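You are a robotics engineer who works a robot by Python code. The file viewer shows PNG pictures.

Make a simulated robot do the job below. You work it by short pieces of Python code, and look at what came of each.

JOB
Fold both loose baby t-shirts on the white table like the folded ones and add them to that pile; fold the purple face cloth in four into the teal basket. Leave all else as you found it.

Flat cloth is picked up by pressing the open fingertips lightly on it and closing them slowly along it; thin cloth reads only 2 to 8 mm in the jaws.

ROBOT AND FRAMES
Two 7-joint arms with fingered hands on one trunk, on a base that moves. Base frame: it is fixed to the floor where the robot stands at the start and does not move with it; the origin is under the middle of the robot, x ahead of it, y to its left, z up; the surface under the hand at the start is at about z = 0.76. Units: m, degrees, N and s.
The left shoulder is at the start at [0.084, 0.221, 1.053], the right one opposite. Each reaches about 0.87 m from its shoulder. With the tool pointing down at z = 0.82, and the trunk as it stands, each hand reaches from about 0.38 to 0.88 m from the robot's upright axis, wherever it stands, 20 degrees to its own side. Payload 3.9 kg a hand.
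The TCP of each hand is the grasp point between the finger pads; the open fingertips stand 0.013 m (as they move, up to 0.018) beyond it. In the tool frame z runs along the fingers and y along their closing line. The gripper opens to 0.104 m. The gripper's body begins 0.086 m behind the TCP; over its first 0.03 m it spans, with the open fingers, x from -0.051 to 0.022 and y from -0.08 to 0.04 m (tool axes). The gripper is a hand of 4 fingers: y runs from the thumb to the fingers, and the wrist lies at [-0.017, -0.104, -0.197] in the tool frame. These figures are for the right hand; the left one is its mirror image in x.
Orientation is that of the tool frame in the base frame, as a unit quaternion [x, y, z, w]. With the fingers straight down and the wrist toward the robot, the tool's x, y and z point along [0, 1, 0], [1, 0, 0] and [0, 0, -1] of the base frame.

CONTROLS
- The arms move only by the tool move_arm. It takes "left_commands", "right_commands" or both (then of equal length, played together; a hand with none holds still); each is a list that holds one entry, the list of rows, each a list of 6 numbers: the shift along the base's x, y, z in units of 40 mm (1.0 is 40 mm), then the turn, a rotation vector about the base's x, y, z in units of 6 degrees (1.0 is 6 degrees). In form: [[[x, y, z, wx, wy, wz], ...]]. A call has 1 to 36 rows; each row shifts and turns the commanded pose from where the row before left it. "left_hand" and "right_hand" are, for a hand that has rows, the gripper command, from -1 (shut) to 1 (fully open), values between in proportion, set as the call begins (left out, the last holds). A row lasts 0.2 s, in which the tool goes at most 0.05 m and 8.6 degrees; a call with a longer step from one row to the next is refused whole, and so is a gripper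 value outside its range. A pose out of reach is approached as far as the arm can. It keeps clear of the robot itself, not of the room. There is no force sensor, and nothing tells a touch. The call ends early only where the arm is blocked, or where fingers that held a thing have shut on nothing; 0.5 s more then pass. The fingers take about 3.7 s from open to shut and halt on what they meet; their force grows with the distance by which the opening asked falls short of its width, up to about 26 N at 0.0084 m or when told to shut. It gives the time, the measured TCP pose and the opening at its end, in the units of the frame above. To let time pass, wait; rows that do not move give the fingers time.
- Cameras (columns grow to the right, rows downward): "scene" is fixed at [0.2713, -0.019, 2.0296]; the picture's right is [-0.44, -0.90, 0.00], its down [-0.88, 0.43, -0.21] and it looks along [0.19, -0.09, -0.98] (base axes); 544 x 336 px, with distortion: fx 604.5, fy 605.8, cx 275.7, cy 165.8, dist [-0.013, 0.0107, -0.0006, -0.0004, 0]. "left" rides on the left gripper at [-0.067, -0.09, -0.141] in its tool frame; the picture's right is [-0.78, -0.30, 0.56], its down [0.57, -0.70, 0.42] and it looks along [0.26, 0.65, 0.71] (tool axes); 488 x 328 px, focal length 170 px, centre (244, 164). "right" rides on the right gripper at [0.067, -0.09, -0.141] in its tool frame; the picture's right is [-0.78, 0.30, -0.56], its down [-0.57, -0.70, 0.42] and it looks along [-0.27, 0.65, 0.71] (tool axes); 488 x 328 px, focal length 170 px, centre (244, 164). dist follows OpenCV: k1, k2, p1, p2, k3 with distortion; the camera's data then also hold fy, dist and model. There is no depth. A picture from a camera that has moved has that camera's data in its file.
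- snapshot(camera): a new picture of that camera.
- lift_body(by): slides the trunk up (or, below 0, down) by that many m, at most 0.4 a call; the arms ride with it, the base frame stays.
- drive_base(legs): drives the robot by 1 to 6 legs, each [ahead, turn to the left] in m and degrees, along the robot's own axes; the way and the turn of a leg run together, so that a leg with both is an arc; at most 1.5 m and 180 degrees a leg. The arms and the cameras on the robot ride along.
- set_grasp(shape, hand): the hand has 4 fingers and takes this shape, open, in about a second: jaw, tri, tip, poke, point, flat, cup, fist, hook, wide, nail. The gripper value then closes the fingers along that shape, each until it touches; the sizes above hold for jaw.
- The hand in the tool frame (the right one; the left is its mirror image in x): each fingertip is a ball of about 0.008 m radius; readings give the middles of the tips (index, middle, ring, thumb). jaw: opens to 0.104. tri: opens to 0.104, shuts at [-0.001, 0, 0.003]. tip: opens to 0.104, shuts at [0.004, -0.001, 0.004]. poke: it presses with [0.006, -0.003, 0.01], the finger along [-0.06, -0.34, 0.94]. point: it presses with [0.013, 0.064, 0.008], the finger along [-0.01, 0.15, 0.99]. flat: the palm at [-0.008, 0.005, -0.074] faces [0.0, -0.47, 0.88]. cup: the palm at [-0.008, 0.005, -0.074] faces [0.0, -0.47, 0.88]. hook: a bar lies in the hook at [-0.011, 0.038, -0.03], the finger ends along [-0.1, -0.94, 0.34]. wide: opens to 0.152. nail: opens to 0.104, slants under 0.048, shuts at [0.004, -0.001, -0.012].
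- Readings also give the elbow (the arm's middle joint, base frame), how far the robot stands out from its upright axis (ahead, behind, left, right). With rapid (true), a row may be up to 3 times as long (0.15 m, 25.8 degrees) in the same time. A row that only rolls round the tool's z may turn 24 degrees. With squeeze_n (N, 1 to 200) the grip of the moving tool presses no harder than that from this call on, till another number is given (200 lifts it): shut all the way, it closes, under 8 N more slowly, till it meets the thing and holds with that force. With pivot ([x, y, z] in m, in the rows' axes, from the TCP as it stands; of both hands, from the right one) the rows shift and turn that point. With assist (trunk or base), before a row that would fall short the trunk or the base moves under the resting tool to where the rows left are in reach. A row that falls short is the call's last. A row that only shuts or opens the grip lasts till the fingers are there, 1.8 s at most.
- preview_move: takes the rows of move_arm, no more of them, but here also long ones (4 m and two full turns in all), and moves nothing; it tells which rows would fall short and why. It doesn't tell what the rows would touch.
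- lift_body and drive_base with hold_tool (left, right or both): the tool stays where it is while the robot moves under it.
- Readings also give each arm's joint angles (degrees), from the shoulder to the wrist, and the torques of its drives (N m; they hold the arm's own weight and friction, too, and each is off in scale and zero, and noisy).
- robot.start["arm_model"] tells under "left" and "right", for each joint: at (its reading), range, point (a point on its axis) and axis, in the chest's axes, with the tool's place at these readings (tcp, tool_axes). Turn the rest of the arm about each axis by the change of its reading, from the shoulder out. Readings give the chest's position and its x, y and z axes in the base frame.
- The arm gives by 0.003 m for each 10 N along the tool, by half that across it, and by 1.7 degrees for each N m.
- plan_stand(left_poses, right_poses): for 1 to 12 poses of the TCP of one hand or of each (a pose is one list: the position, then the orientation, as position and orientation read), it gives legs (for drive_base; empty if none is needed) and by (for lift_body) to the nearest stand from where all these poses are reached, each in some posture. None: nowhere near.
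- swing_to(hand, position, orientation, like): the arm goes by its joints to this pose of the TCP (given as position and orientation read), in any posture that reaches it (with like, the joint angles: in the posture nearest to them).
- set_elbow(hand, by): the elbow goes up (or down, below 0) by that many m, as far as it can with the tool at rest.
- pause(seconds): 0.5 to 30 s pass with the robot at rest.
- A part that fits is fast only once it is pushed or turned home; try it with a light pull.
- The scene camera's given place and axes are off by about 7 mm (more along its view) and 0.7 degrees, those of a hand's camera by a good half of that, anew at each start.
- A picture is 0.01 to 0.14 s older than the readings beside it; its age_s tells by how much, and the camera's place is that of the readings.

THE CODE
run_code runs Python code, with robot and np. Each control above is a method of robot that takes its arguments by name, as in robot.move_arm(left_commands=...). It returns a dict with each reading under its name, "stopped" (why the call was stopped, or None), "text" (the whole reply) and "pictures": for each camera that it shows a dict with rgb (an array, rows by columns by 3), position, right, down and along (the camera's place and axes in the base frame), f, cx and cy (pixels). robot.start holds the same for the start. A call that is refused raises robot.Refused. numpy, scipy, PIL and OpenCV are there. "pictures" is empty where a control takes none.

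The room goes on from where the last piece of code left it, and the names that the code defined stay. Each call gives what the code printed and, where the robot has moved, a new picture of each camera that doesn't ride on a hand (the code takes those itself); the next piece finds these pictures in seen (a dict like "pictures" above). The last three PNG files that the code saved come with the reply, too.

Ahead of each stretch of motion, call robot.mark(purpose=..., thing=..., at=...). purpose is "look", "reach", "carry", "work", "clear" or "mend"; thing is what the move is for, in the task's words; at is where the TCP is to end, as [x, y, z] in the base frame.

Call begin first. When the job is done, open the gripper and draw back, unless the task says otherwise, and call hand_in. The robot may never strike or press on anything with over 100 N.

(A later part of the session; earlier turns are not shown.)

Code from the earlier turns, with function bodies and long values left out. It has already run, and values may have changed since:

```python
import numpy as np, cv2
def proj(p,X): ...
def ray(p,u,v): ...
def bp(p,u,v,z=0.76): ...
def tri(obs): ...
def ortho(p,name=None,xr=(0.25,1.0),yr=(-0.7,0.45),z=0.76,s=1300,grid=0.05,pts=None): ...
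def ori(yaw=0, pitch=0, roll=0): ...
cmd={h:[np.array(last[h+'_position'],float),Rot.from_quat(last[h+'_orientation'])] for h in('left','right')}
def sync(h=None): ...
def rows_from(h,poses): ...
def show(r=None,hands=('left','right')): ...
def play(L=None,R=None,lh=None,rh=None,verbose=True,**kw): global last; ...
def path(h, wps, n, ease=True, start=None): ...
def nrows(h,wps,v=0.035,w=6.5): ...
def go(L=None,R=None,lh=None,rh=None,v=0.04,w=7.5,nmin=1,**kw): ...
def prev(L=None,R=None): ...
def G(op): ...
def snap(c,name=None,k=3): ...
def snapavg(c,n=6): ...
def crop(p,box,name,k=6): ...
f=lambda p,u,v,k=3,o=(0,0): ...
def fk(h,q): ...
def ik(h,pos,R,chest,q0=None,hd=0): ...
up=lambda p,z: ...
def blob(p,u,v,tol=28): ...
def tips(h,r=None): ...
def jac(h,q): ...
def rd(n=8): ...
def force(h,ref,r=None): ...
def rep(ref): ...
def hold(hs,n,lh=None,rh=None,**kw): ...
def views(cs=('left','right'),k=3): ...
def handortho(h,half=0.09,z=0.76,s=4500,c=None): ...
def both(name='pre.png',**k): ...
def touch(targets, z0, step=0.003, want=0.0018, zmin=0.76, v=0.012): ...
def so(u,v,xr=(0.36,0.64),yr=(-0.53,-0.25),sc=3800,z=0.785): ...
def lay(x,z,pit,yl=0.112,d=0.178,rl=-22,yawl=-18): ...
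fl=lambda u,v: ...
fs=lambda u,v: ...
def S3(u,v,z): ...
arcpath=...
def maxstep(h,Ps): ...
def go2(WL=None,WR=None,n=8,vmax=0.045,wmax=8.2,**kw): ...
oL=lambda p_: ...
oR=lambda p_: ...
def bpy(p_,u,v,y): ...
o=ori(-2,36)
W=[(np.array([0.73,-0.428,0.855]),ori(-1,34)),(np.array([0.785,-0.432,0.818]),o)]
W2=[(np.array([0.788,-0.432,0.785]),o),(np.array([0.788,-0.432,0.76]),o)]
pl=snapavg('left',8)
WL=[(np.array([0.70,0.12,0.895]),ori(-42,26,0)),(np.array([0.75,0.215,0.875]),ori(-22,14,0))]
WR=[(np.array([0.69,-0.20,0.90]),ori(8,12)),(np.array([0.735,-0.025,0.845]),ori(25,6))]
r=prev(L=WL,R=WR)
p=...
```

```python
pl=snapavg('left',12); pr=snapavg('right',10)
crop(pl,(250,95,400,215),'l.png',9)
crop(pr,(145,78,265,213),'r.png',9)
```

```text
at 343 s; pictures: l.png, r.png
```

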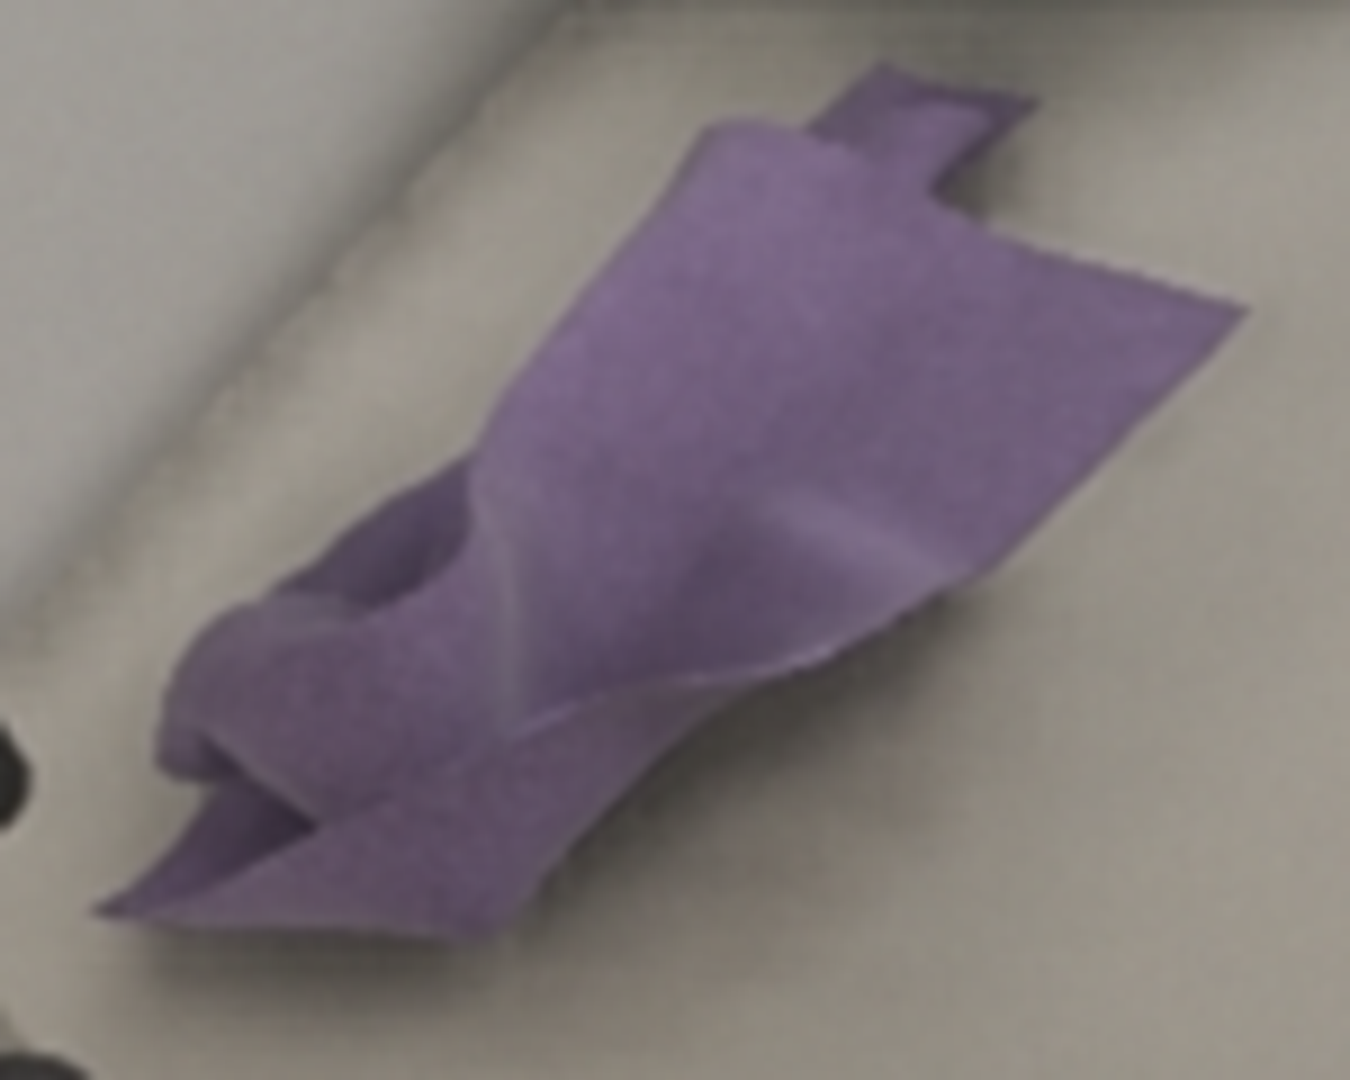

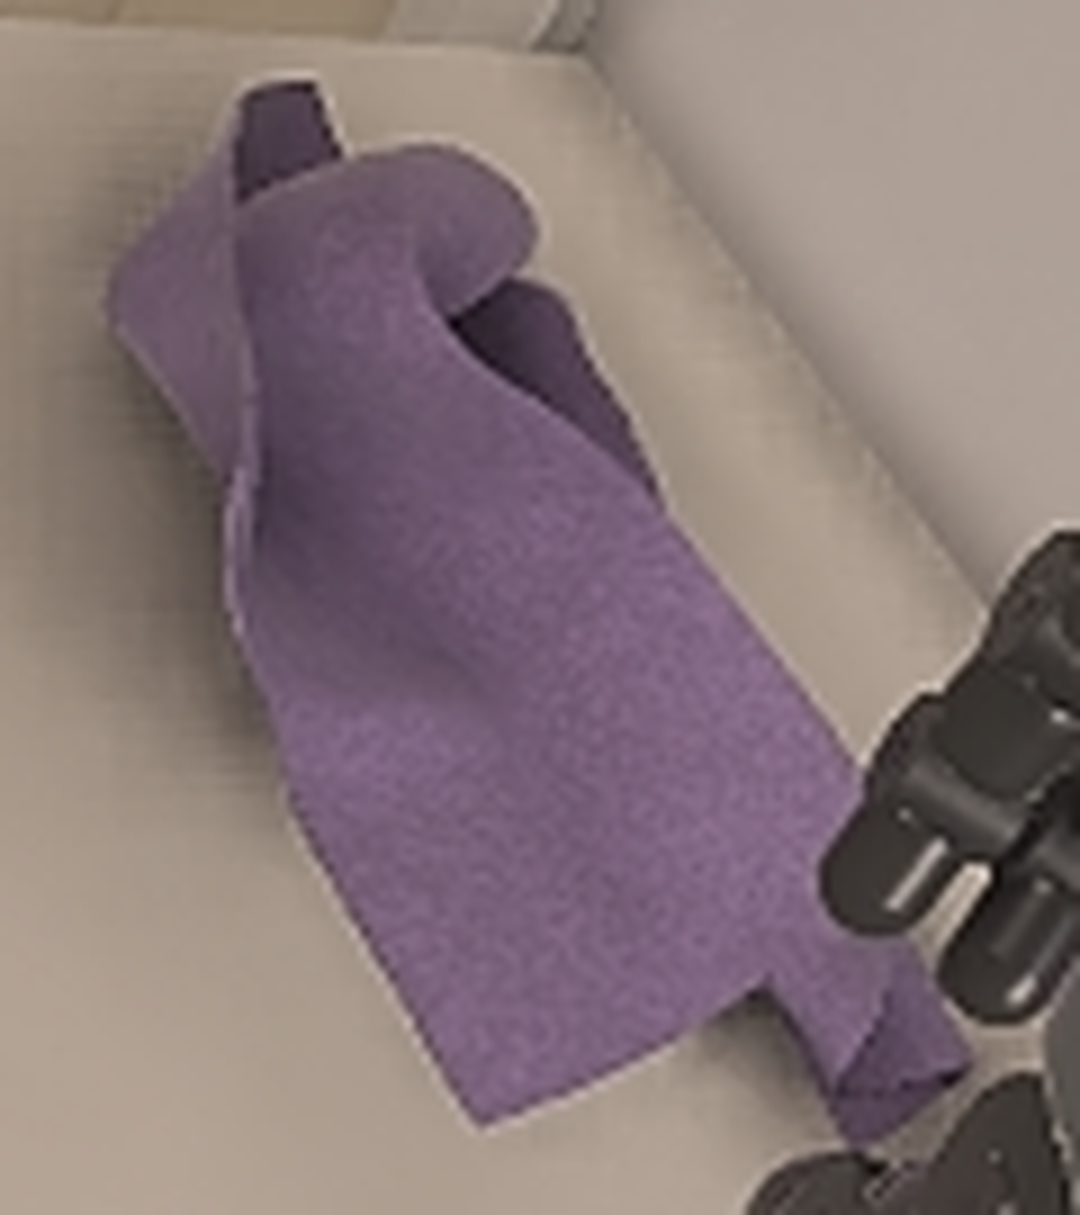

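```python
fl=lambda u,v:f(pl,u,v,9,(250,95)); fr=lambda u,v:f(pr,u,v,9,(145,78)); fs=lambda u,v:f(p,u,v,9,(55,35))
print('C1 LR',tri([fl(1248,310),fr(482,1128)]))
print('C1 LS',tri([fl(1248,310),fs(1052,572)]))
print('C1 on table', np.round(bp(pr,145+482/9,78+1128/9,0.759),4),np.round(bp(pl,250+1248/9,95+310/9,0.761),4),np.round(bp(p,55+1052/9,35+572/9,0.76),4))
print('C2 LR',tri([fl(95,910),fr(315,82)]))
print('C2 LS',tri([fl(95,910),fs(135,525)]))
print('C2 RS',tri([fr(315,82),fs(135,525)]))
print('bulge LR',tri([fl(490,935),fr(108,300)]))
print('bulge LS',tri([fl(490,935),fs(410,715)]))
print('kink LR',tri([fl(975,578),fr(290,800)]))
def epi(pa,u,v,pb,ob,kb,zs):
    for z in zs:
        X=bp(pa,u,v,z); q=np.array(proj(pb,X)).ravel()[:2]; print('  ',np.round(X,3),np.round((q-np.array(ob))*kb))
for uv in [(245,95),(236,210),(255,400),(230,560)]:
    print(uv); epi(pr,145+uv[0]/9,78+uv[1]/9,pl,(250,95),9,(0.77,0.78,0.79,0.80,0.81))
```

```text
C1 LR (array([0.74792561, 0.00311941, 0.75051899]), [array([2.1, 1. ]), array([ 1.7, -1.2])])
C1 LS (array([0.75194344, 0.00269576, 0.75167509]), [array([-0.9, -0.2]), array([0.4, 0.4])])
C1 on table [0.7396 0.0018 0.759 ] [0.7444 0.0111 0.761 ] [0.7486 0.0023 0.76  ]
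C2 LR (array([0.84631737, 0.20576475, 0.76832799]), [array([0.3, 0.3]), array([ 0.3, -0.2])])
C2 LS (array([0.86441289, 0.20400672, 0.75117251]), [array([ 1.1, -0.6]), array([-1.1,  0.1])])
C2 RS (array([0.84970633, 0.20167762, 0.76977047]), [array([3.3, 0.8]), array([-0.5,  2.7])])
bulge LR (array([0.7757948 , 0.16285753, 0.76070692]), [array([0.8, 0.7]), array([ 0.9, -0.4])])
bulge LS (array([0.7922555 , 0.16007981, 0.74127638]), [array([-0.4,  0. ]), array([0.3, 0.1])])
kink LR (array([0.75326145, 0.06640977, 0.75260174]), [array([1.9, 1.2]), array([ 1.8, -1.1])])
(245, 95)
   [0.824 0.199 0.77 ] [171. 933.]
   [0.814 0.189 0.78 ] [208. 895.]
   [0.803 0.179 0.79 ] [250. 852.]
   [0.793 0.169 0.8  ] [296. 804.]
   [0.783 0.159 0.81 ] [346. 752.]
(236, 210)
   [0.803 0.171 0.77 ] [334. 872.]
   [0.794 0.162 0.78 ] [373. 831.]
   [0.785 0.154 0.79 ] [417. 786.]
   [0.775 0.145 0.8  ] [464. 737.]
   [0.766 0.136 0.81 ] [517. 681.]
(255, 400)
   [0.78  0.129 0.77 ] [578. 753.]
   [0.772 0.123 0.78 ] [619. 710.]
   [0.763 0.116 0.79 ] [665. 662.]
   [0.755 0.11  0.8  ] [714. 609.]
   [0.747 0.103 0.81 ] [770. 551.]
(230, 560)
   [0.756 0.101 0.77 ] [809. 677.]
   [0.749 0.096 0.78 ] [853. 631.]
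   [0.742 0.09  0.79 ] [900. 580.]
   [0.735 0.085 0.8  ] [953. 523.]
   [0.728 0.08  0.81 ] [1012.  461.]
at 343 s; pictures: none, as the robot has not moved
```

```python
WL=[(np.array([0.795,0.207,0.855]),ori(-30,10,0)),(np.array([0.826,0.199,0.815]),ori(-36,4,0))]
WR=[(np.array([0.745,0.0,0.83]),ori(10,3)),(np.array([0.751,0.016,0.803]),ori(-3,0))]
r=prev(L=WL+[(np.array([0.835,0.195,0.771]),ori(-36,2,0))],R=WR+[(np.array([0.752,0.016,0.768]),ori(-3,0))])
if 'every row is in reach' in r['text']:
    go2(WL,WR,n=7,rh=G(0.022),lh=G(0.034))
    pl1=pl; pr1=pr
    pl=snapavg('left',8); pr=snapavg('right',6)
    ortho(pl,'ol.png',xr=(0.76,0.92),yr=(0.10,0.26),z=0.772,s=5500,pts=tips('left'))
    ortho(pr,'or.png',xr=(0.69,0.85),yr=(-0.06,0.10),z=0.759,s=5500,pts=tips('right'))
    crop(pl,(200,130,350,270),'l.png',7)
```

```text
left hand would fall short: row 3 (row 3: joint 3 at its end (1 is at the shoulder); short by 0.023 m and 1.0 degrees; the last pose is in reach with the trunk moved by -0.05 m; with assist the robot looks for a place from which the rows are in reach)
left fingertips at the last pose, as now bent (base frame): [[0.847, 0.175, 0.768], [0.86, 0.191, 0.768], [0.871, 0.207, 0.771], [0.817, 0.208, 0.768]]
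right fingertips at the last pose, as now bent (base frame): [[0.774, 0.024, 0.764], [0.773, 0.004, 0.765], [0.772, -0.016, 0.768], [0.729, 0.017, 0.765]]
at 343 s; pictures: scene
```

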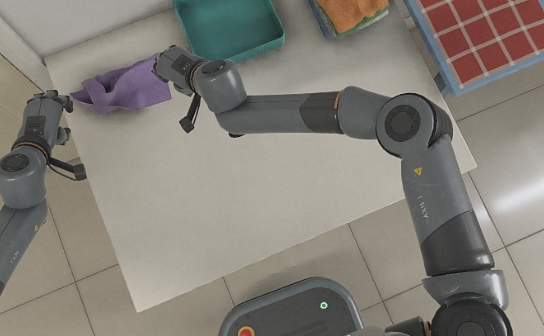

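```python
WL=[(np.array([0.826,0.199,0.868]),ori(-36,5,0))]
WR=[(np.array([0.751,0.016,0.853]),ori(-3,0))]
r=prev(L=WL,R=WR)
if 'every row is in reach' in r['text']:
    go2(WL,WR,n=6,rh=G(0.022),lh=G(0.034))
    last=robot.lift_body(by=-0.05); sync(); show()
    r=prev(L=[(np.array([0.835,0.195,0.771]),ori(-36,2,0))],R=[(np.array([0.752,0.016,0.768]),ori(-3,0))])
    pl1=pl; pr1=pr
    pl=snapavg('left',8); pr=snapavg('right',6)
    ortho(pl,'ol.png',xr=(0.76,0.92),yr=(0.10,0.26),z=0.772,s=5500,pts=tips('left'))
    ortho(pr,'or.png',xr=(0.69,0.85),yr=(-0.06,0.10),z=0.759,s=5500,pts=tips('right'))
    crop(pl,(200,130,350,270),'l.png',7)
```

```text
every row is in reach
left fingertips at the last pose, as now bent (base frame): [[0.838, 0.179, 0.866], [0.851, 0.195, 0.866], [0.862, 0.211, 0.869], [0.808, 0.212, 0.863]]
right fingertips at the last pose, as now bent (base frame): [[0.773, 0.024, 0.849], [0.772, 0.004, 0.85], [0.771, -0.016, 0.853], [0.728, 0.017, 0.85]]
rows 6
t 345.1 stopped None
  left [0.8268 0.1993 0.8687] err mm [0.8 0.3 0.7] deg [0.1 0.3 0. ] open 0.0342 q [84.8, 46.0, -135.5, 47.1, 20.7, 27.7, 100.2] tq [19.47, 7.12, 3.89, -6.72, 0.8, -0.24, -0.07] elb [0.423, 0.3061, 1.203]
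  right [0.7518 0.0159 0.8527] err mm [ 0.8 -0.1 -0.3] deg [-0.2  0.  -0.2] open 0.0211 q [85.3, 12.7, -102.3, 58.6, 58.2, -49.5, 83.1] tq [20.12, 4.42, 9.04, -3.1, -1.61, 0.33, 0.05] elb [0.3999, -0.2169, 1.1671]
t 346.3 stopped None
  left [0.8263 0.1988 0.819 ] err mm [0. 0. 0.] deg [0. 0. 0.] open 0.0342 q [85.1, 46.0, -135.9, 47.6, 21.3, 27.5, 99.9] tq [19.46, 6.49, 3.93, -7.05, 0.92, -0.28, -0.12] elb [0.4231, 0.3059, 1.1541]
  right [0.7509 0.0163 0.8043] err mm [0. 0. 0.] deg [0. 0. 0.] open 0.0211 q [86.3, 12.9, -103.5, 59.2, 59.1, -49.0, 83.7] tq [20.19, 4.74, 9.0, -3.49, -1.62, 0.31, 0.04] elb [0.401, -0.2168, 1.1199]
every row is in reach
left fingertips at the last pose, as now bent (base frame): [[0.85, 0.173, 0.767], [0.862, 0.189, 0.767], [0.874, 0.206, 0.77], [0.815, 0.21, 0.766]]
right fingertips at the last pose, as now bent (base frame): [[0.77, 0.023, 0.763], [0.77, 0.004, 0.763], [0.769, -0.016, 0.766], [0.732, 0.017, 0.764]]
at 346 s; pictures: scene, ol.png, or.png, l.png
```

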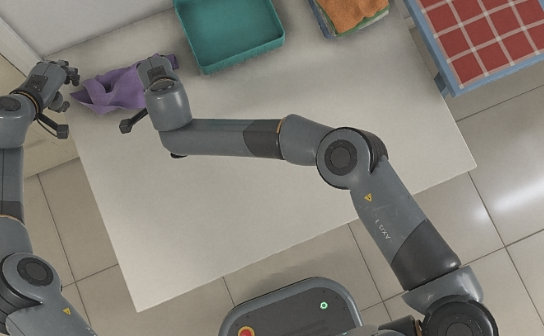

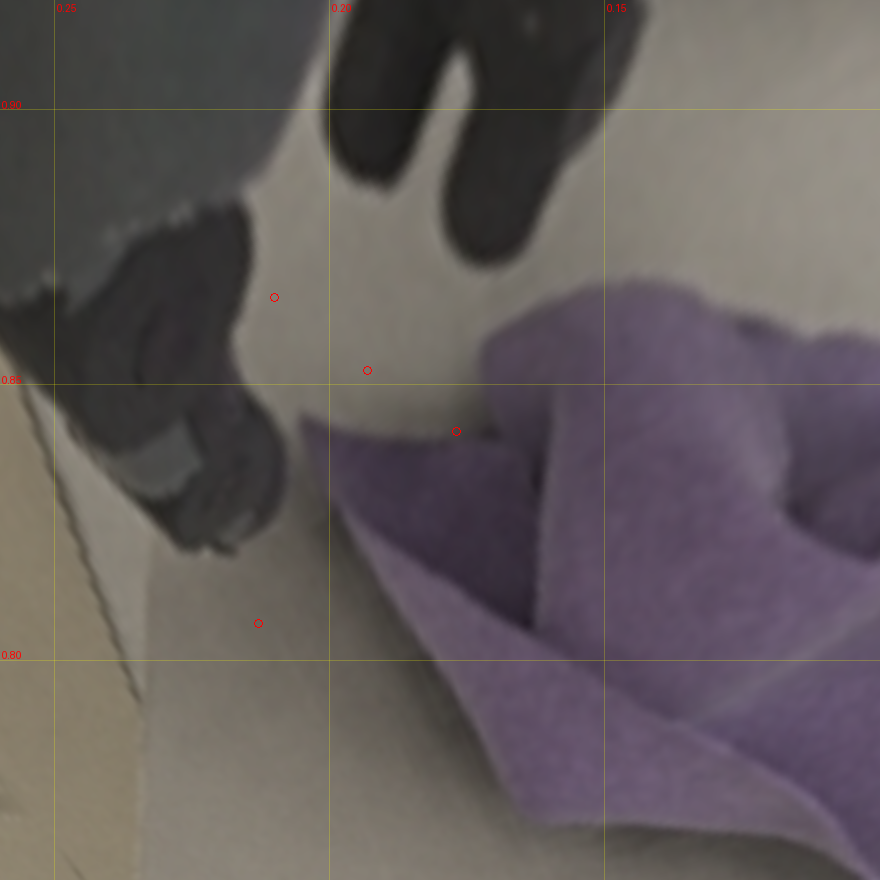

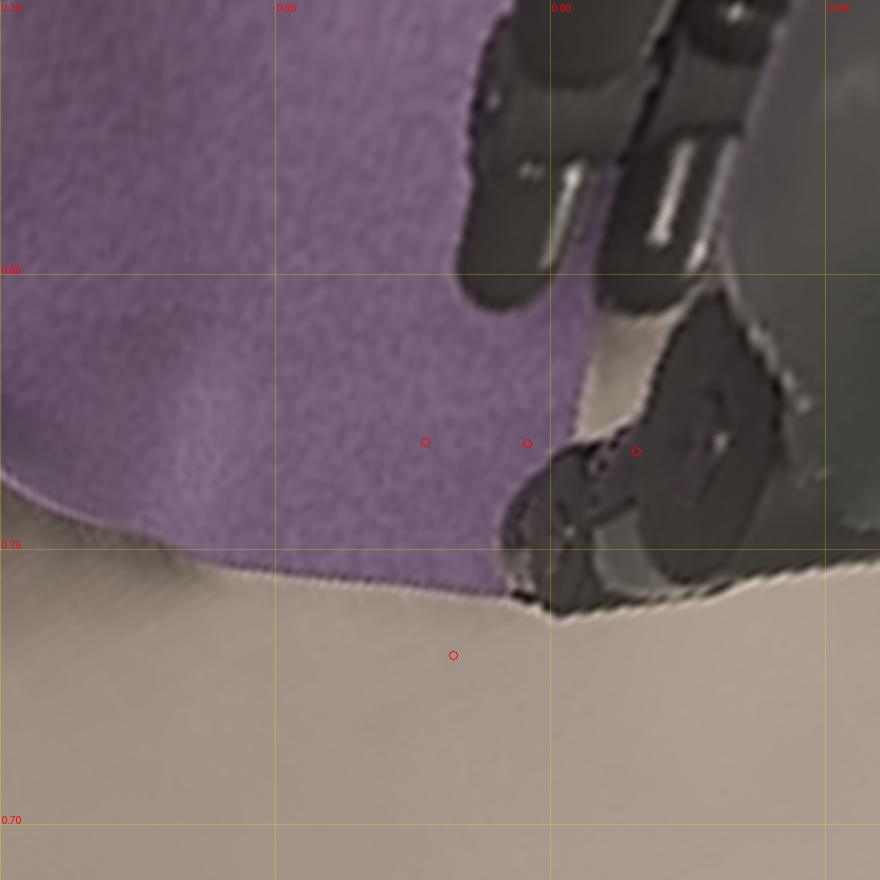

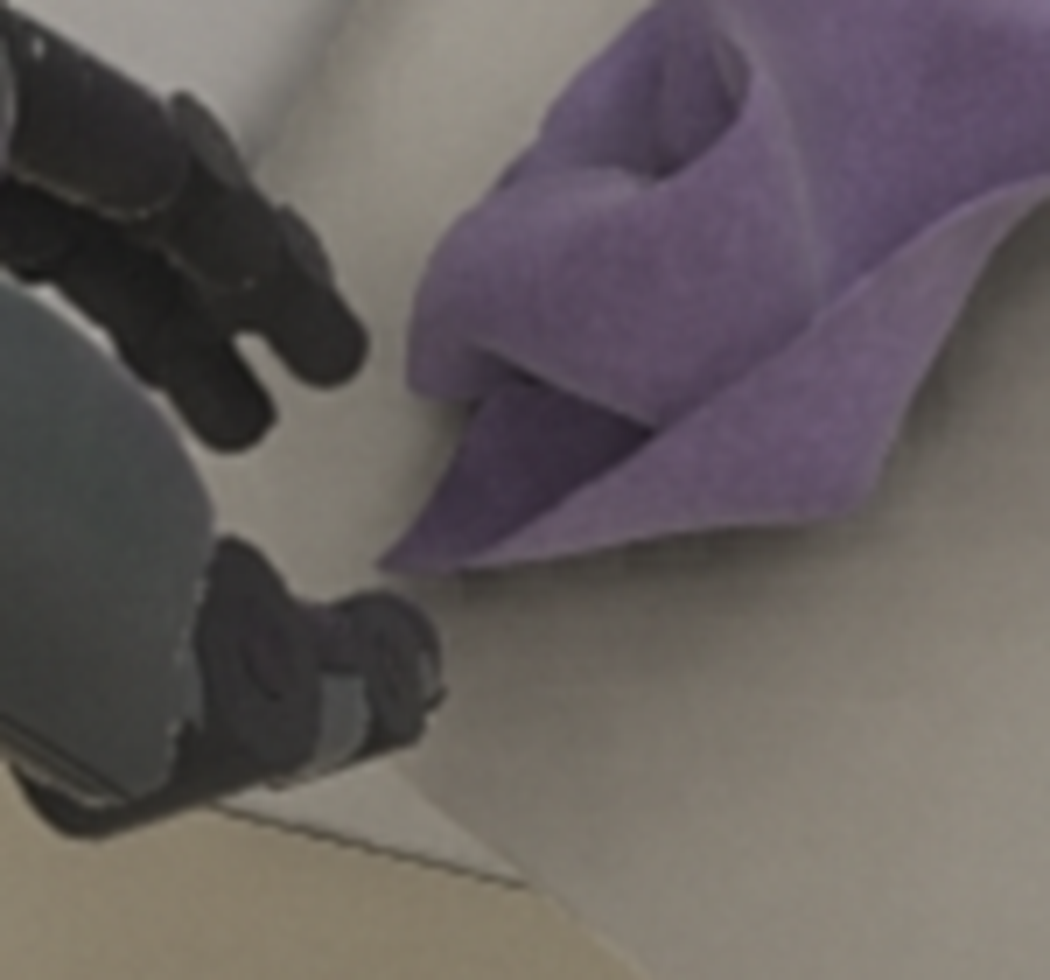

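```python
fa=lambda u,v:f(pl1,u,v,9,(250,95)); fb=lambda u,v:f(pl,u,v,7,(200,130))
print('C2',tri([fa(92,912),fb(376,570)]))
print('bulge',tri([fa(495,935),fb(850,512)]))
print('hump end',tri([fa(160,765),fb(410,385)]))
print(tips('left'),tips('right'))
```

```text
C2 (array([0.8434413 , 0.20618483, 0.77245733]), [array([ 0., -0.]), array([-0. ,  0.1])])
bulge (array([0.77487686, 0.16271788, 0.76361744]), [array([-0. ,  0.1]), array([ 0. , -0.1])])
hump end (array([0.85366459, 0.17329781, 0.7758843 ]), [array([ 0.1, -0.5]), array([-0. ,  0.7])])
[[0.84155758 0.17699075 0.81698184]
 [0.85272031 0.1931069  0.81725194]
 [0.86598453 0.21016918 0.81942432]
 [0.80660406 0.21295954 0.81386604]] [[ 0.76946808  0.02261404  0.8002135 ]
 [ 0.7693969   0.00409603  0.80091947]
 [ 0.76785477 -0.0156366   0.80342849]
 [ 0.73084399  0.01753887  0.80203909]]
at 346 s; pictures: none, as the robot has not moved
```

```python
ol_=ori(-12,1,0); or_=ori(-3,0)
WL=[(np.array([0.830,0.196,0.80]),ori(-18,2,0)),(np.array([0.831,0.1945,0.782]),ol_),(np.array([0.831,0.1945,0.7715]),ol_)]
WR=[(np.array([0.754,0.015,0.788]),or_),(np.array([0.756,0.015,0.775]),or_),(np.array([0.756,0.015,0.7675]),or_)]
r=prev(L=WL,R=WR)
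if 'every row is in reach' in r['text']:
    go2(WL,WR,n=7,lh=G(0.024))
    pl=snapavg('left',6); crop(pl,(200,130,350,270),'l0.png',7)
    print(tips('left'),tips('right'))
    views(['right'])
```

```text
every row is in reach
left fingertips at the last pose, as now bent (base frame): [[0.853, 0.18, 0.767], [0.858, 0.2, 0.767], [0.862, 0.221, 0.77], [0.806, 0.2, 0.767]]
right fingertips at the last pose, as now bent (base frame): [[0.774, 0.022, 0.763], [0.774, 0.003, 0.763], [0.773, -0.017, 0.766], [0.736, 0.016, 0.764]]
rows 7
t 348.1 stopped None
  left [0.8315 0.1944 0.7752] err mm [ 0.5 -0.1  3.7] deg [ 0.1  0.  -0.1] open 0.0248 q [86.4, 38.1, -146.3, 46.3, 11.2, 13.8, 137.8] tq [17.03, 5.25, 1.45, -5.89, 0.51, -0.28, -0.05] elb [0.4331, 0.2723, 1.1471]
  right [0.7565 0.0148 0.7691] err mm [ 0.5 -0.2  1.6] deg [-0.1  0.1  0. ] open 0.0212 q [82.1, 7.5, -104.7, 49.5, 59.5, -45.3, 81.0] tq [17.88, 4.25, 6.41, -1.95, -0.64, 0.02, 0.01] elb [0.3942, -0.1981, 1.0929]
[[0.84935283 0.18240201 0.77122199]
 [0.85334102 0.20056908 0.77155685]
 [0.85753785 0.22032463 0.77359265]
 [0.81099844 0.19869498 0.77184604]] [[ 0.77505113  0.02113183  0.76496434]
 [ 0.77498259  0.00261092  0.76558996]
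 [ 0.77345054 -0.01713245  0.76801938]
 [ 0.73643484  0.01604865  0.7669274 ]]
at 348 s; pictures: scene, l0.png, right.png
```

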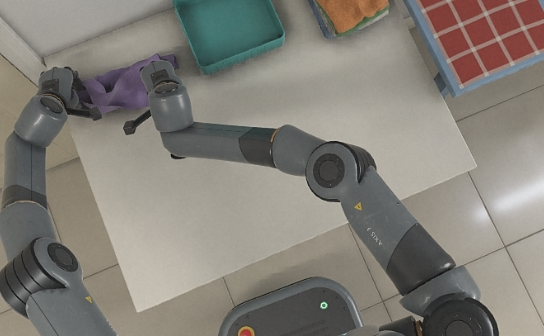

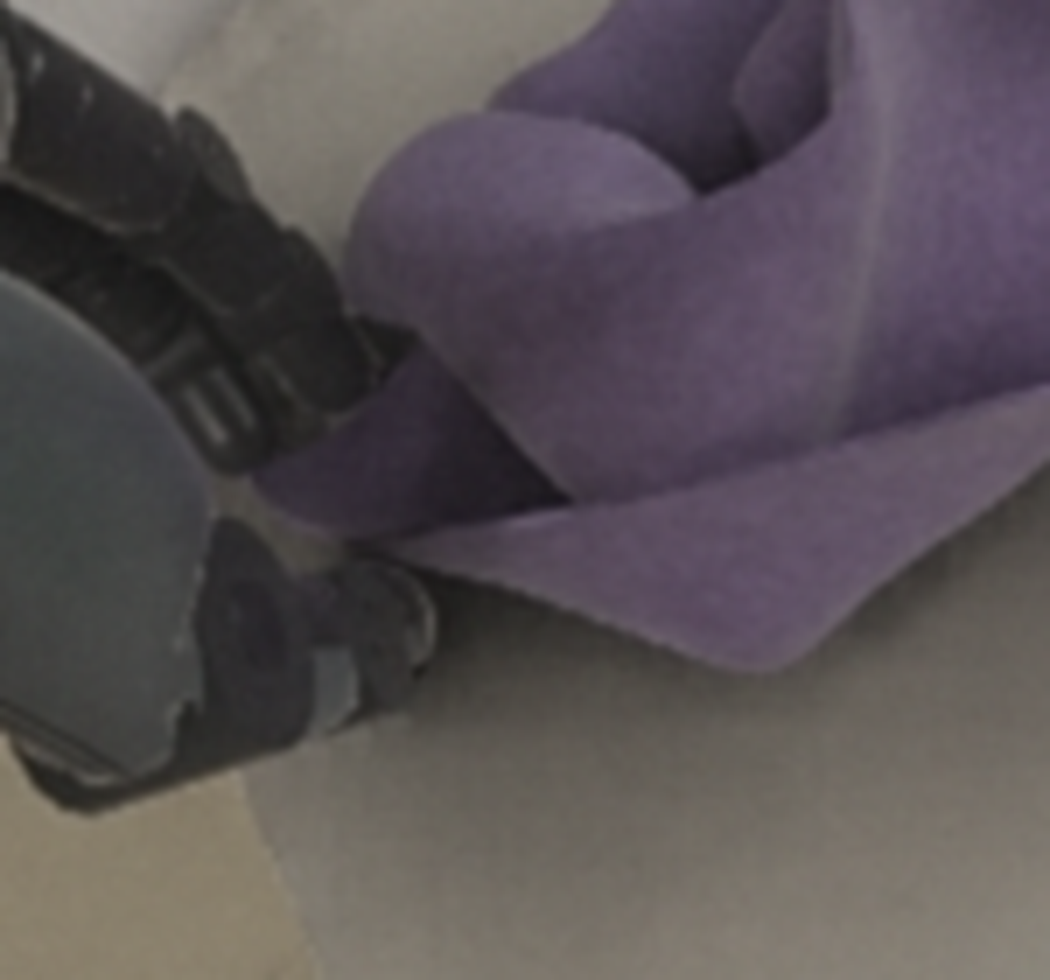

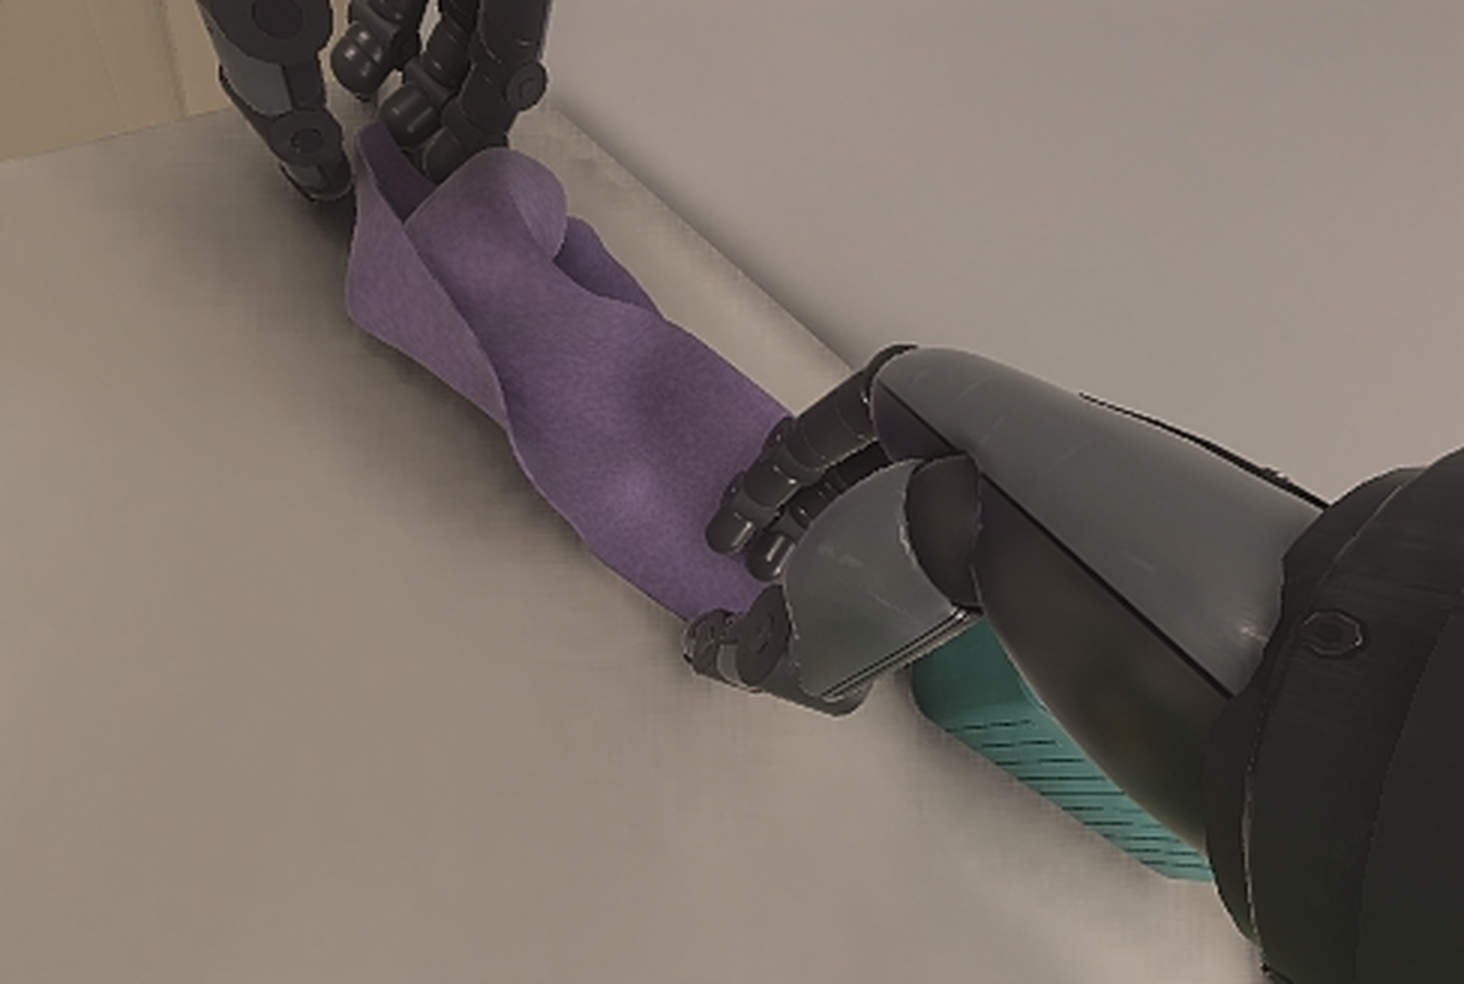

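```python
robot.mark(purpose="reach",thing="purple face cloth",at=[0.831,0.1945,0.773])
print(cmd['l'][0],cmd['r'][0]) if 'l' in cmd else print(cmd.keys())
```

```text
dict_keys(['left', 'right'])
at 348 s; pictures: none, as the robot has not moved
```

```python
robot.mark(purpose="reach",thing="purple face cloth",at=[0.831,0.1945,0.7725])
l=cmd['left']; r_=cmd['right']
last=play([(l[0]+[0,0,0.001],l[1])]*3,[tuple(r_)]*3,-1,-1)
show()
views()
```

```text
t 349.1 stopped None
  left [0.8305 0.1944 0.7758] err mm [-0.5 -0.1  3.3] deg [ 0.   0.1 -0.1] open 0.0032 q [86.6, 38.2, -146.4, 46.4, 11.2, 13.9, 137.8] tq [18.22, 6.17, 1.85, -6.08, 0.49, -0.61, -0.07] elb [0.4331, 0.2718, 1.148]
  right [0.7556 0.015  0.7695] err mm [-0.4  0.   2. ] deg [0.  0.3 0. ] open 0.0 q [82.1, 7.6, -104.6, 49.6, 59.9, -45.3, 80.7] tq [17.21, 3.7, 5.94, -2.77, -0.9, 0.03, 0.0] elb [0.3942, -0.1981, 1.0929]
Traceback (most recent call last):
  File "code139", line 4, in <module>
    show()
    ~~~~^^
  File "code3", line 20, in show
    print('t',r['time_s'],'stopped',r['stopped'])
              ~^^^^^^^^^^
TypeError: 'bool' object is not subscriptable
at 349 s; pictures: scene
```

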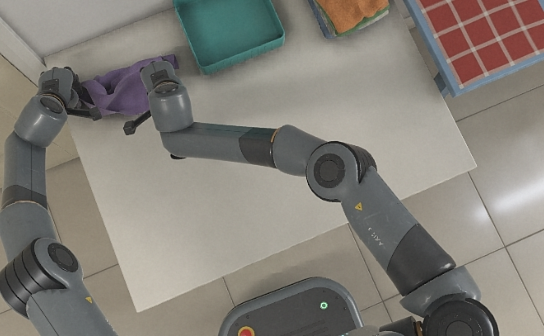

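```python
views()
```

```text
at 350 s; pictures: left.png, right.png
```

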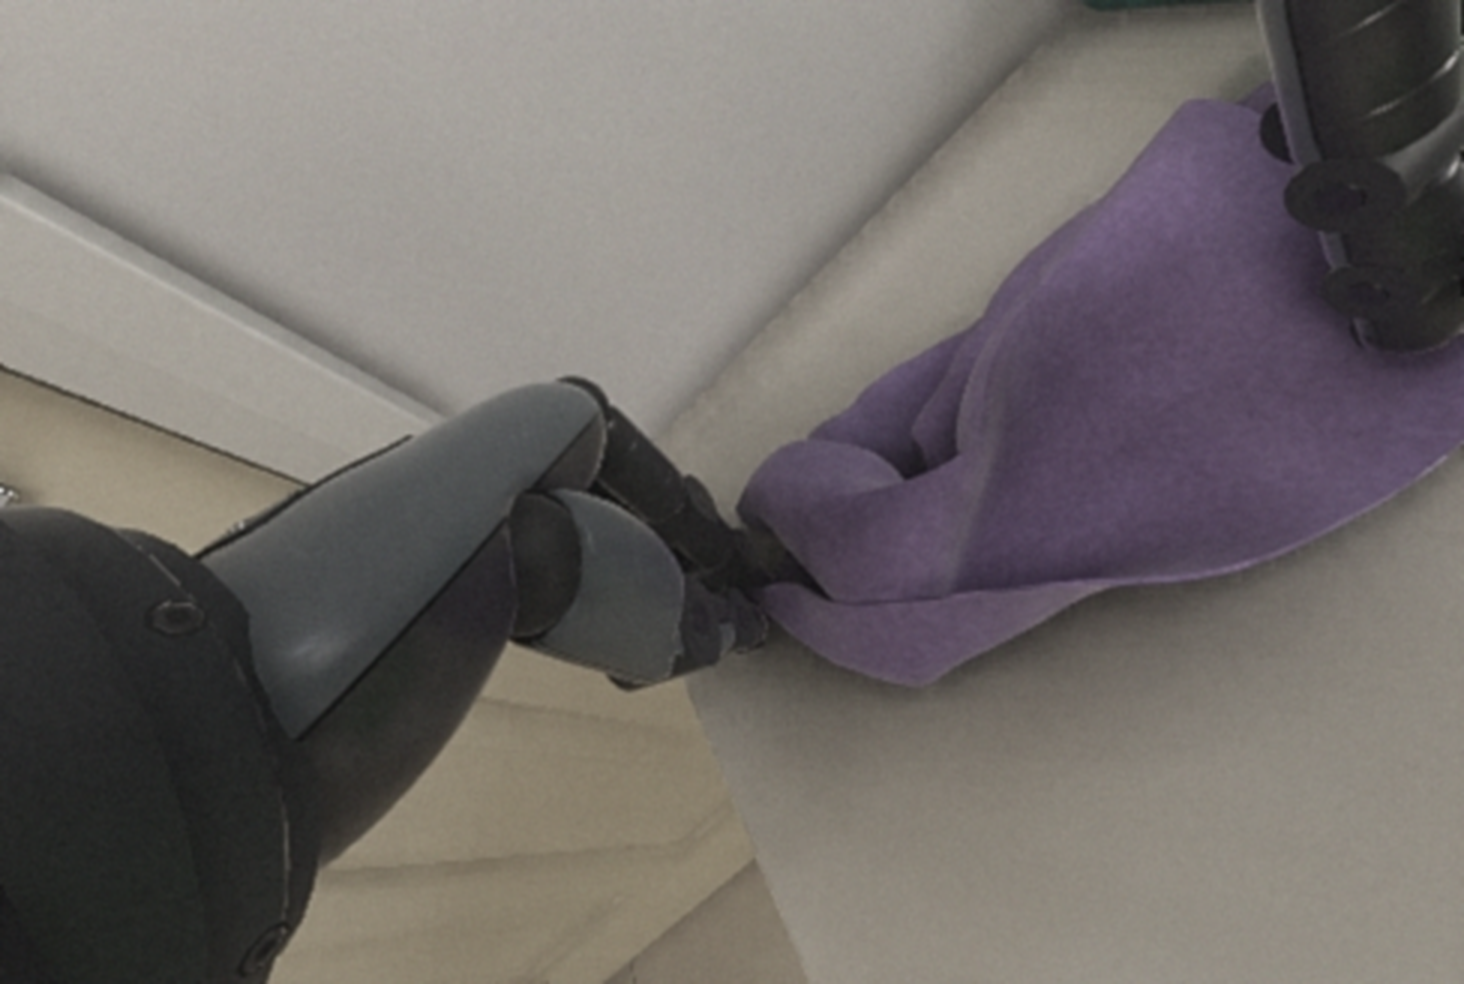

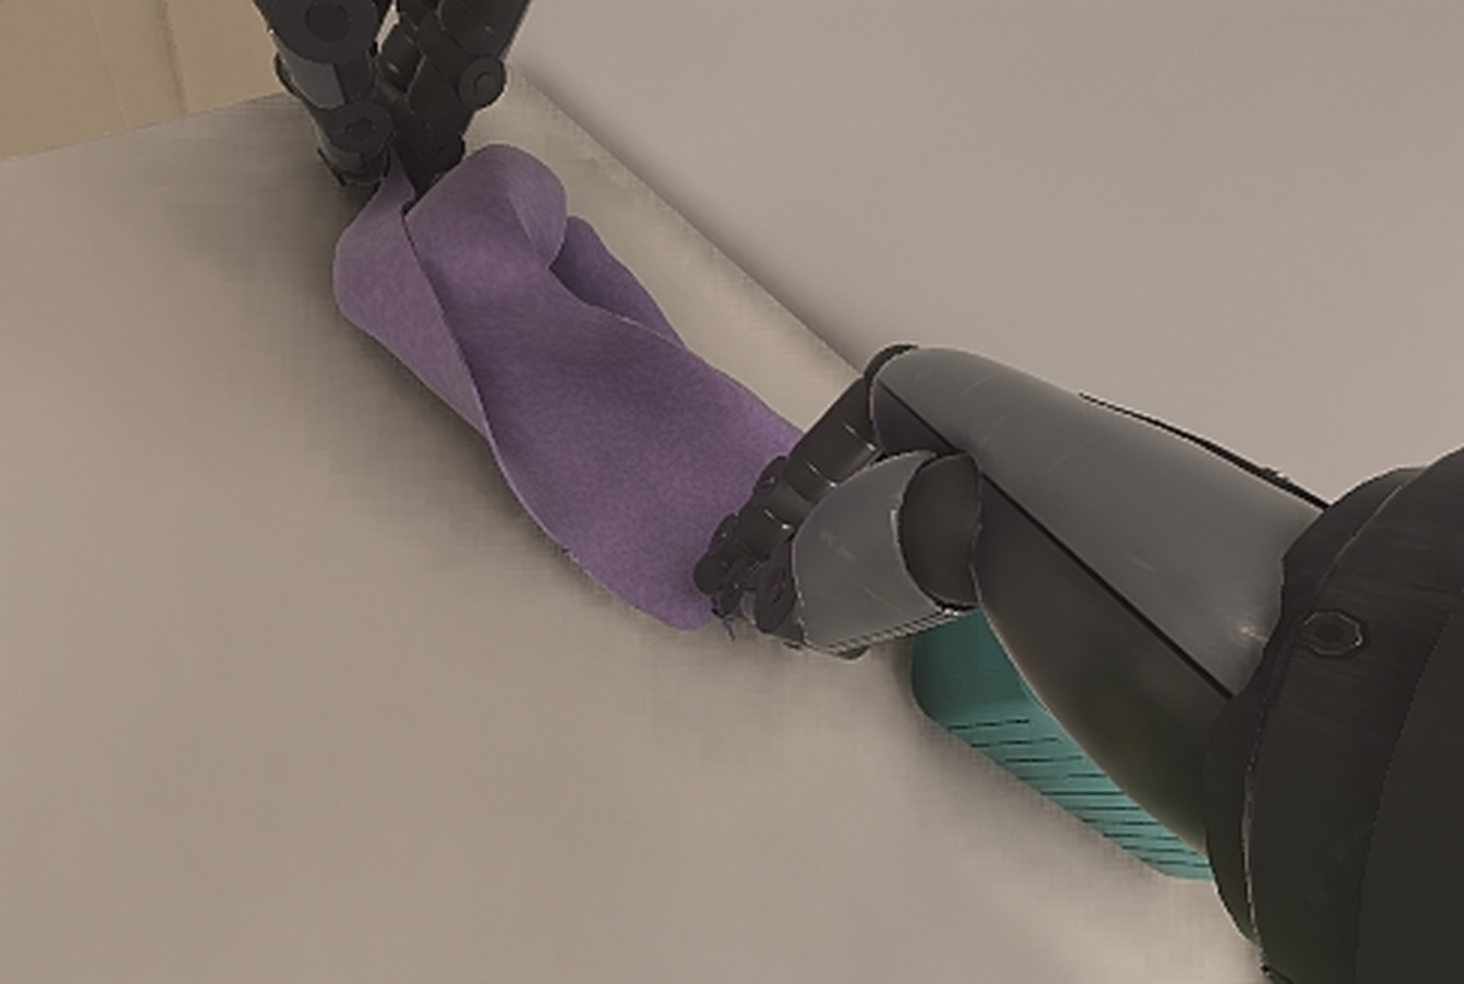

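```python
print(cmd)
WL1=[(np.array([0.815,0.188,0.83]),ori(-12,3,-2)),(np.array([0.70,0.155,0.95]),ori(-13,12,-6)),(np.array([0.55,0.115,1.04]),ori(-14,25,-8))]
WR1=[(np.array([0.752,0.003,0.828]),ori(-1,3,1)),(np.array([0.675,-0.042,0.95]),ori(4,12,3)),(np.array([0.55,-0.09,1.04]),ori(8,25,6))]
A=arcpath('left',WL1,14);B=arcpath('right',WR1,14)
print([round(float(np.linalg.norm(a[0]-b[0])),3) for a,b in zip(A,B)])
r=prev(A,B)
```

```text
{'left': [array([0.831 , 0.1945, 0.7725]), Rotation.from_matrix(array([[ 0.20791169,  0.97799862,  0.01707103],
                            [ 0.9781476 , -0.20788002, -0.00362856],
                            [ 0.        ,  0.01745241, -0.9998477 ]]))], 'right': [array([0.756 , 0.015 , 0.7675]), Rotation.from_matrix(array([[ 0.05233596,  0.99862953,  0.        ],
                            [ 0.99862953, -0.05233596,  0.        ],
                            [ 0.        ,  0.        , -1.        ]]))]}
[0.195, 0.195, 0.195, 0.195, 0.195, 0.196, 0.196, 0.197, 0.199, 0.2, 0.202, 0.203, 0.204, 0.205]
every row is in reach
left fingertips at the last pose, as now bent (base frame): [[0.553, 0.107, 1.038], [0.555, 0.125, 1.035], [0.557, 0.143, 1.035], [0.545, 0.117, 1.033]]
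right fingertips at the last pose, as now bent (base frame): [[0.551, -0.083, 1.037], [0.557, -0.1, 1.036], [0.554, -0.119, 1.036], [0.55, -0.093, 1.036]]
at 350 s; pictures: scene
```

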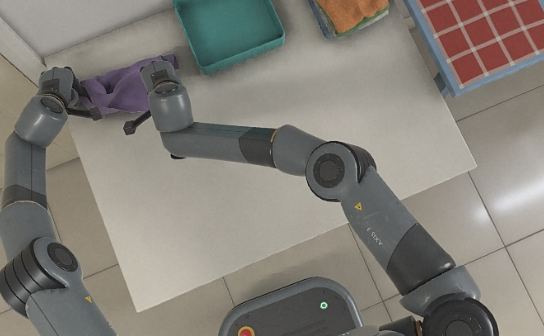

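```python
robot.mark(purpose="work",thing="purple face cloth",at=[0.55,0.115,1.04])
ok=play(A,B)
views(k=2)
crop(snapavg('scene',4),(0,0,544,336),'scene.png',2)
```

```text
t 356.5 stopped None
  left [0.5498 0.1155 1.04  ] err mm [-0.2  0.5  0. ] deg [ 0.1  0.3 -0. ] open 0.0 q [12.7, -1.6, 18.8, 142.3, -158.4, 95.6, 173.0] tq [8.59, 1.29, -0.7, 3.26, 0.72, -1.05, -0.05] elb [0.2241, 0.1979, 0.866]
  right [ 0.5506 -0.0909  1.0383] err mm [ 0.6 -0.9 -1.7] deg [0.2 0.1 0.2] open 0.0 q [117.7, 75.3, -121.9, 143.7, 18.0, -54.1, 119.2] tq [11.77, 1.68, 10.07, -2.26, -1.25, -0.33, 0.0] elb [0.2539, -0.444, 1.304]
at 358 s; pictures: scene, left.png, right.png, scene.png
```

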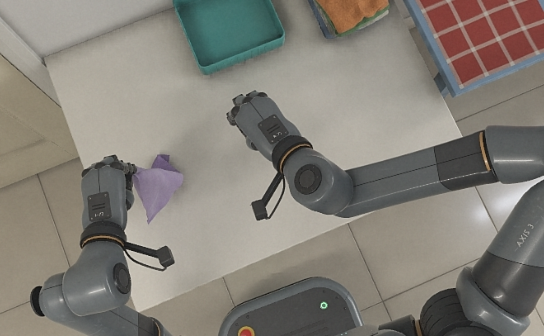

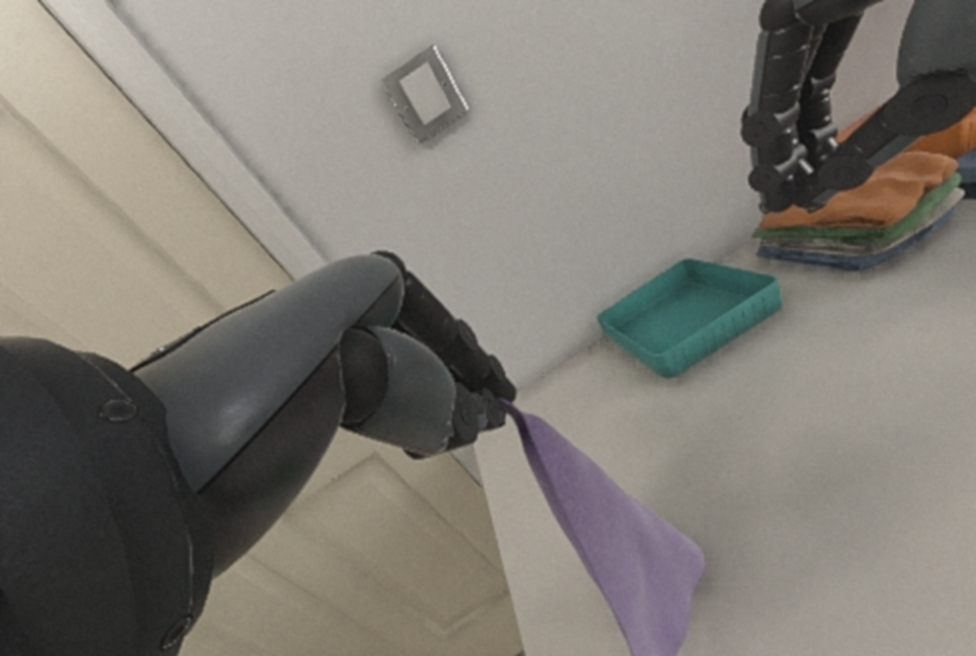

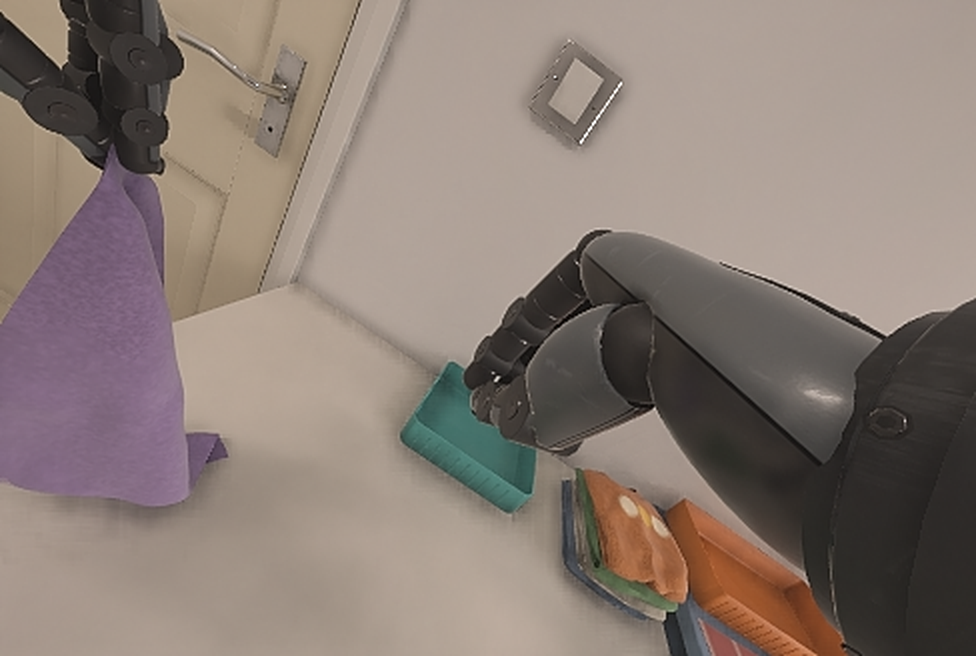

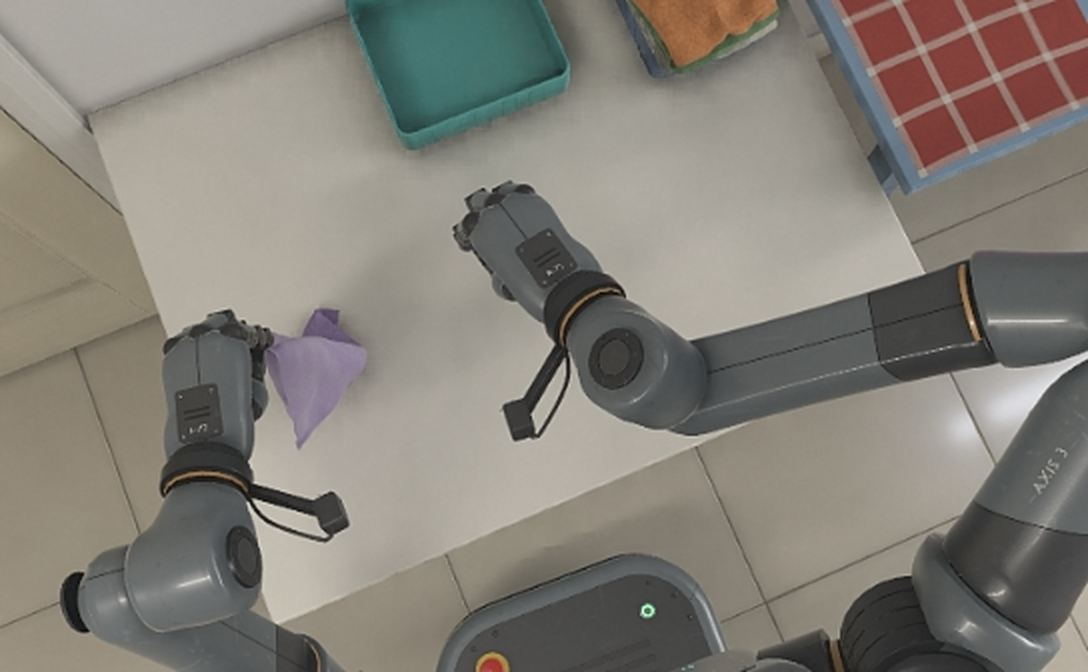

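```python
ps=snapavg('scene',8); pl=snapavg('left',6); pr=snapavg('right',6)
crop(ps,(110,135,210,235),'scene.png',10)
crop(pr,(0,50,140,280),'right.png',5)
crop(pl,(230,180,380,328),'left.png',6)
for z in (0.78,0.8,0.82,0.84,0.86):
    q=bp(ps,150,223.5,z); print(z,np.round(q,3),np.linalg.norm(q-cmd['left'][0]))
print([ (j['range']) for j in robot.start['arm_model']['left']['joints']] if 'joints' in robot.start['arm_model']['left'] else robot.start['arm_model']['left'])
```

```text
0.78 [0.514 0.153 0.78 ] 0.2652120287659908
0.8 [0.51 0.15 0.8 ] 0.24583612334205962
0.82 [0.506 0.147 0.82 ] 0.22666838533572664
0.84 [0.502 0.144 0.84 ] 0.207766436930347
0.86 [0.498 0.142 0.86 ] 0.18920995151400377
{'at': [44.29, 54.19, -29.32, 138.52, 48.65, -106.56, 67.04], 'range': [[-66.0, 170.0], [-23.0, 147.0], [-147.0, 147.0], [2.0, 144.0], [-164.0, 164.0], [-115.0, 115.0], [-172.0, 172.0]], 'point': [[0.0698, 0.1536, 0.0001], [0.0842, 0.2213, 0.0057], [0.1326, 0.2859, -0.0263], [0.2702, 0.4218, -0.0929], [0.3141, 0.3293, -0.0451], [0.3898, 0.1489, 0.0936], [0.4229, 0.1491, 0.0497]], 'axis': [[0.0, -0.9553, -0.2955], [0.7157, -0.2063, 0.6672], [-0.5577, -0.7439, 0.3682], [0.016, -0.4532, -0.8913], [-0.1319, 0.8827, -0.4512], [-0.7335, -0.393, -0.5546], [-0.6016, -0.0045, 0.7988]], 'slides': [False, False, False, False, False, False, False], 'tcp': [0.4943, 0.133, -0.103], 'tool_axes': [[-0.0053, 1.0, 0.0016], [1.0, 0.0053, -0.0003], [-0.0003, 0.0016, -1.0]]}
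at 359 s; pictures: scene.png, right.png, left.png
```

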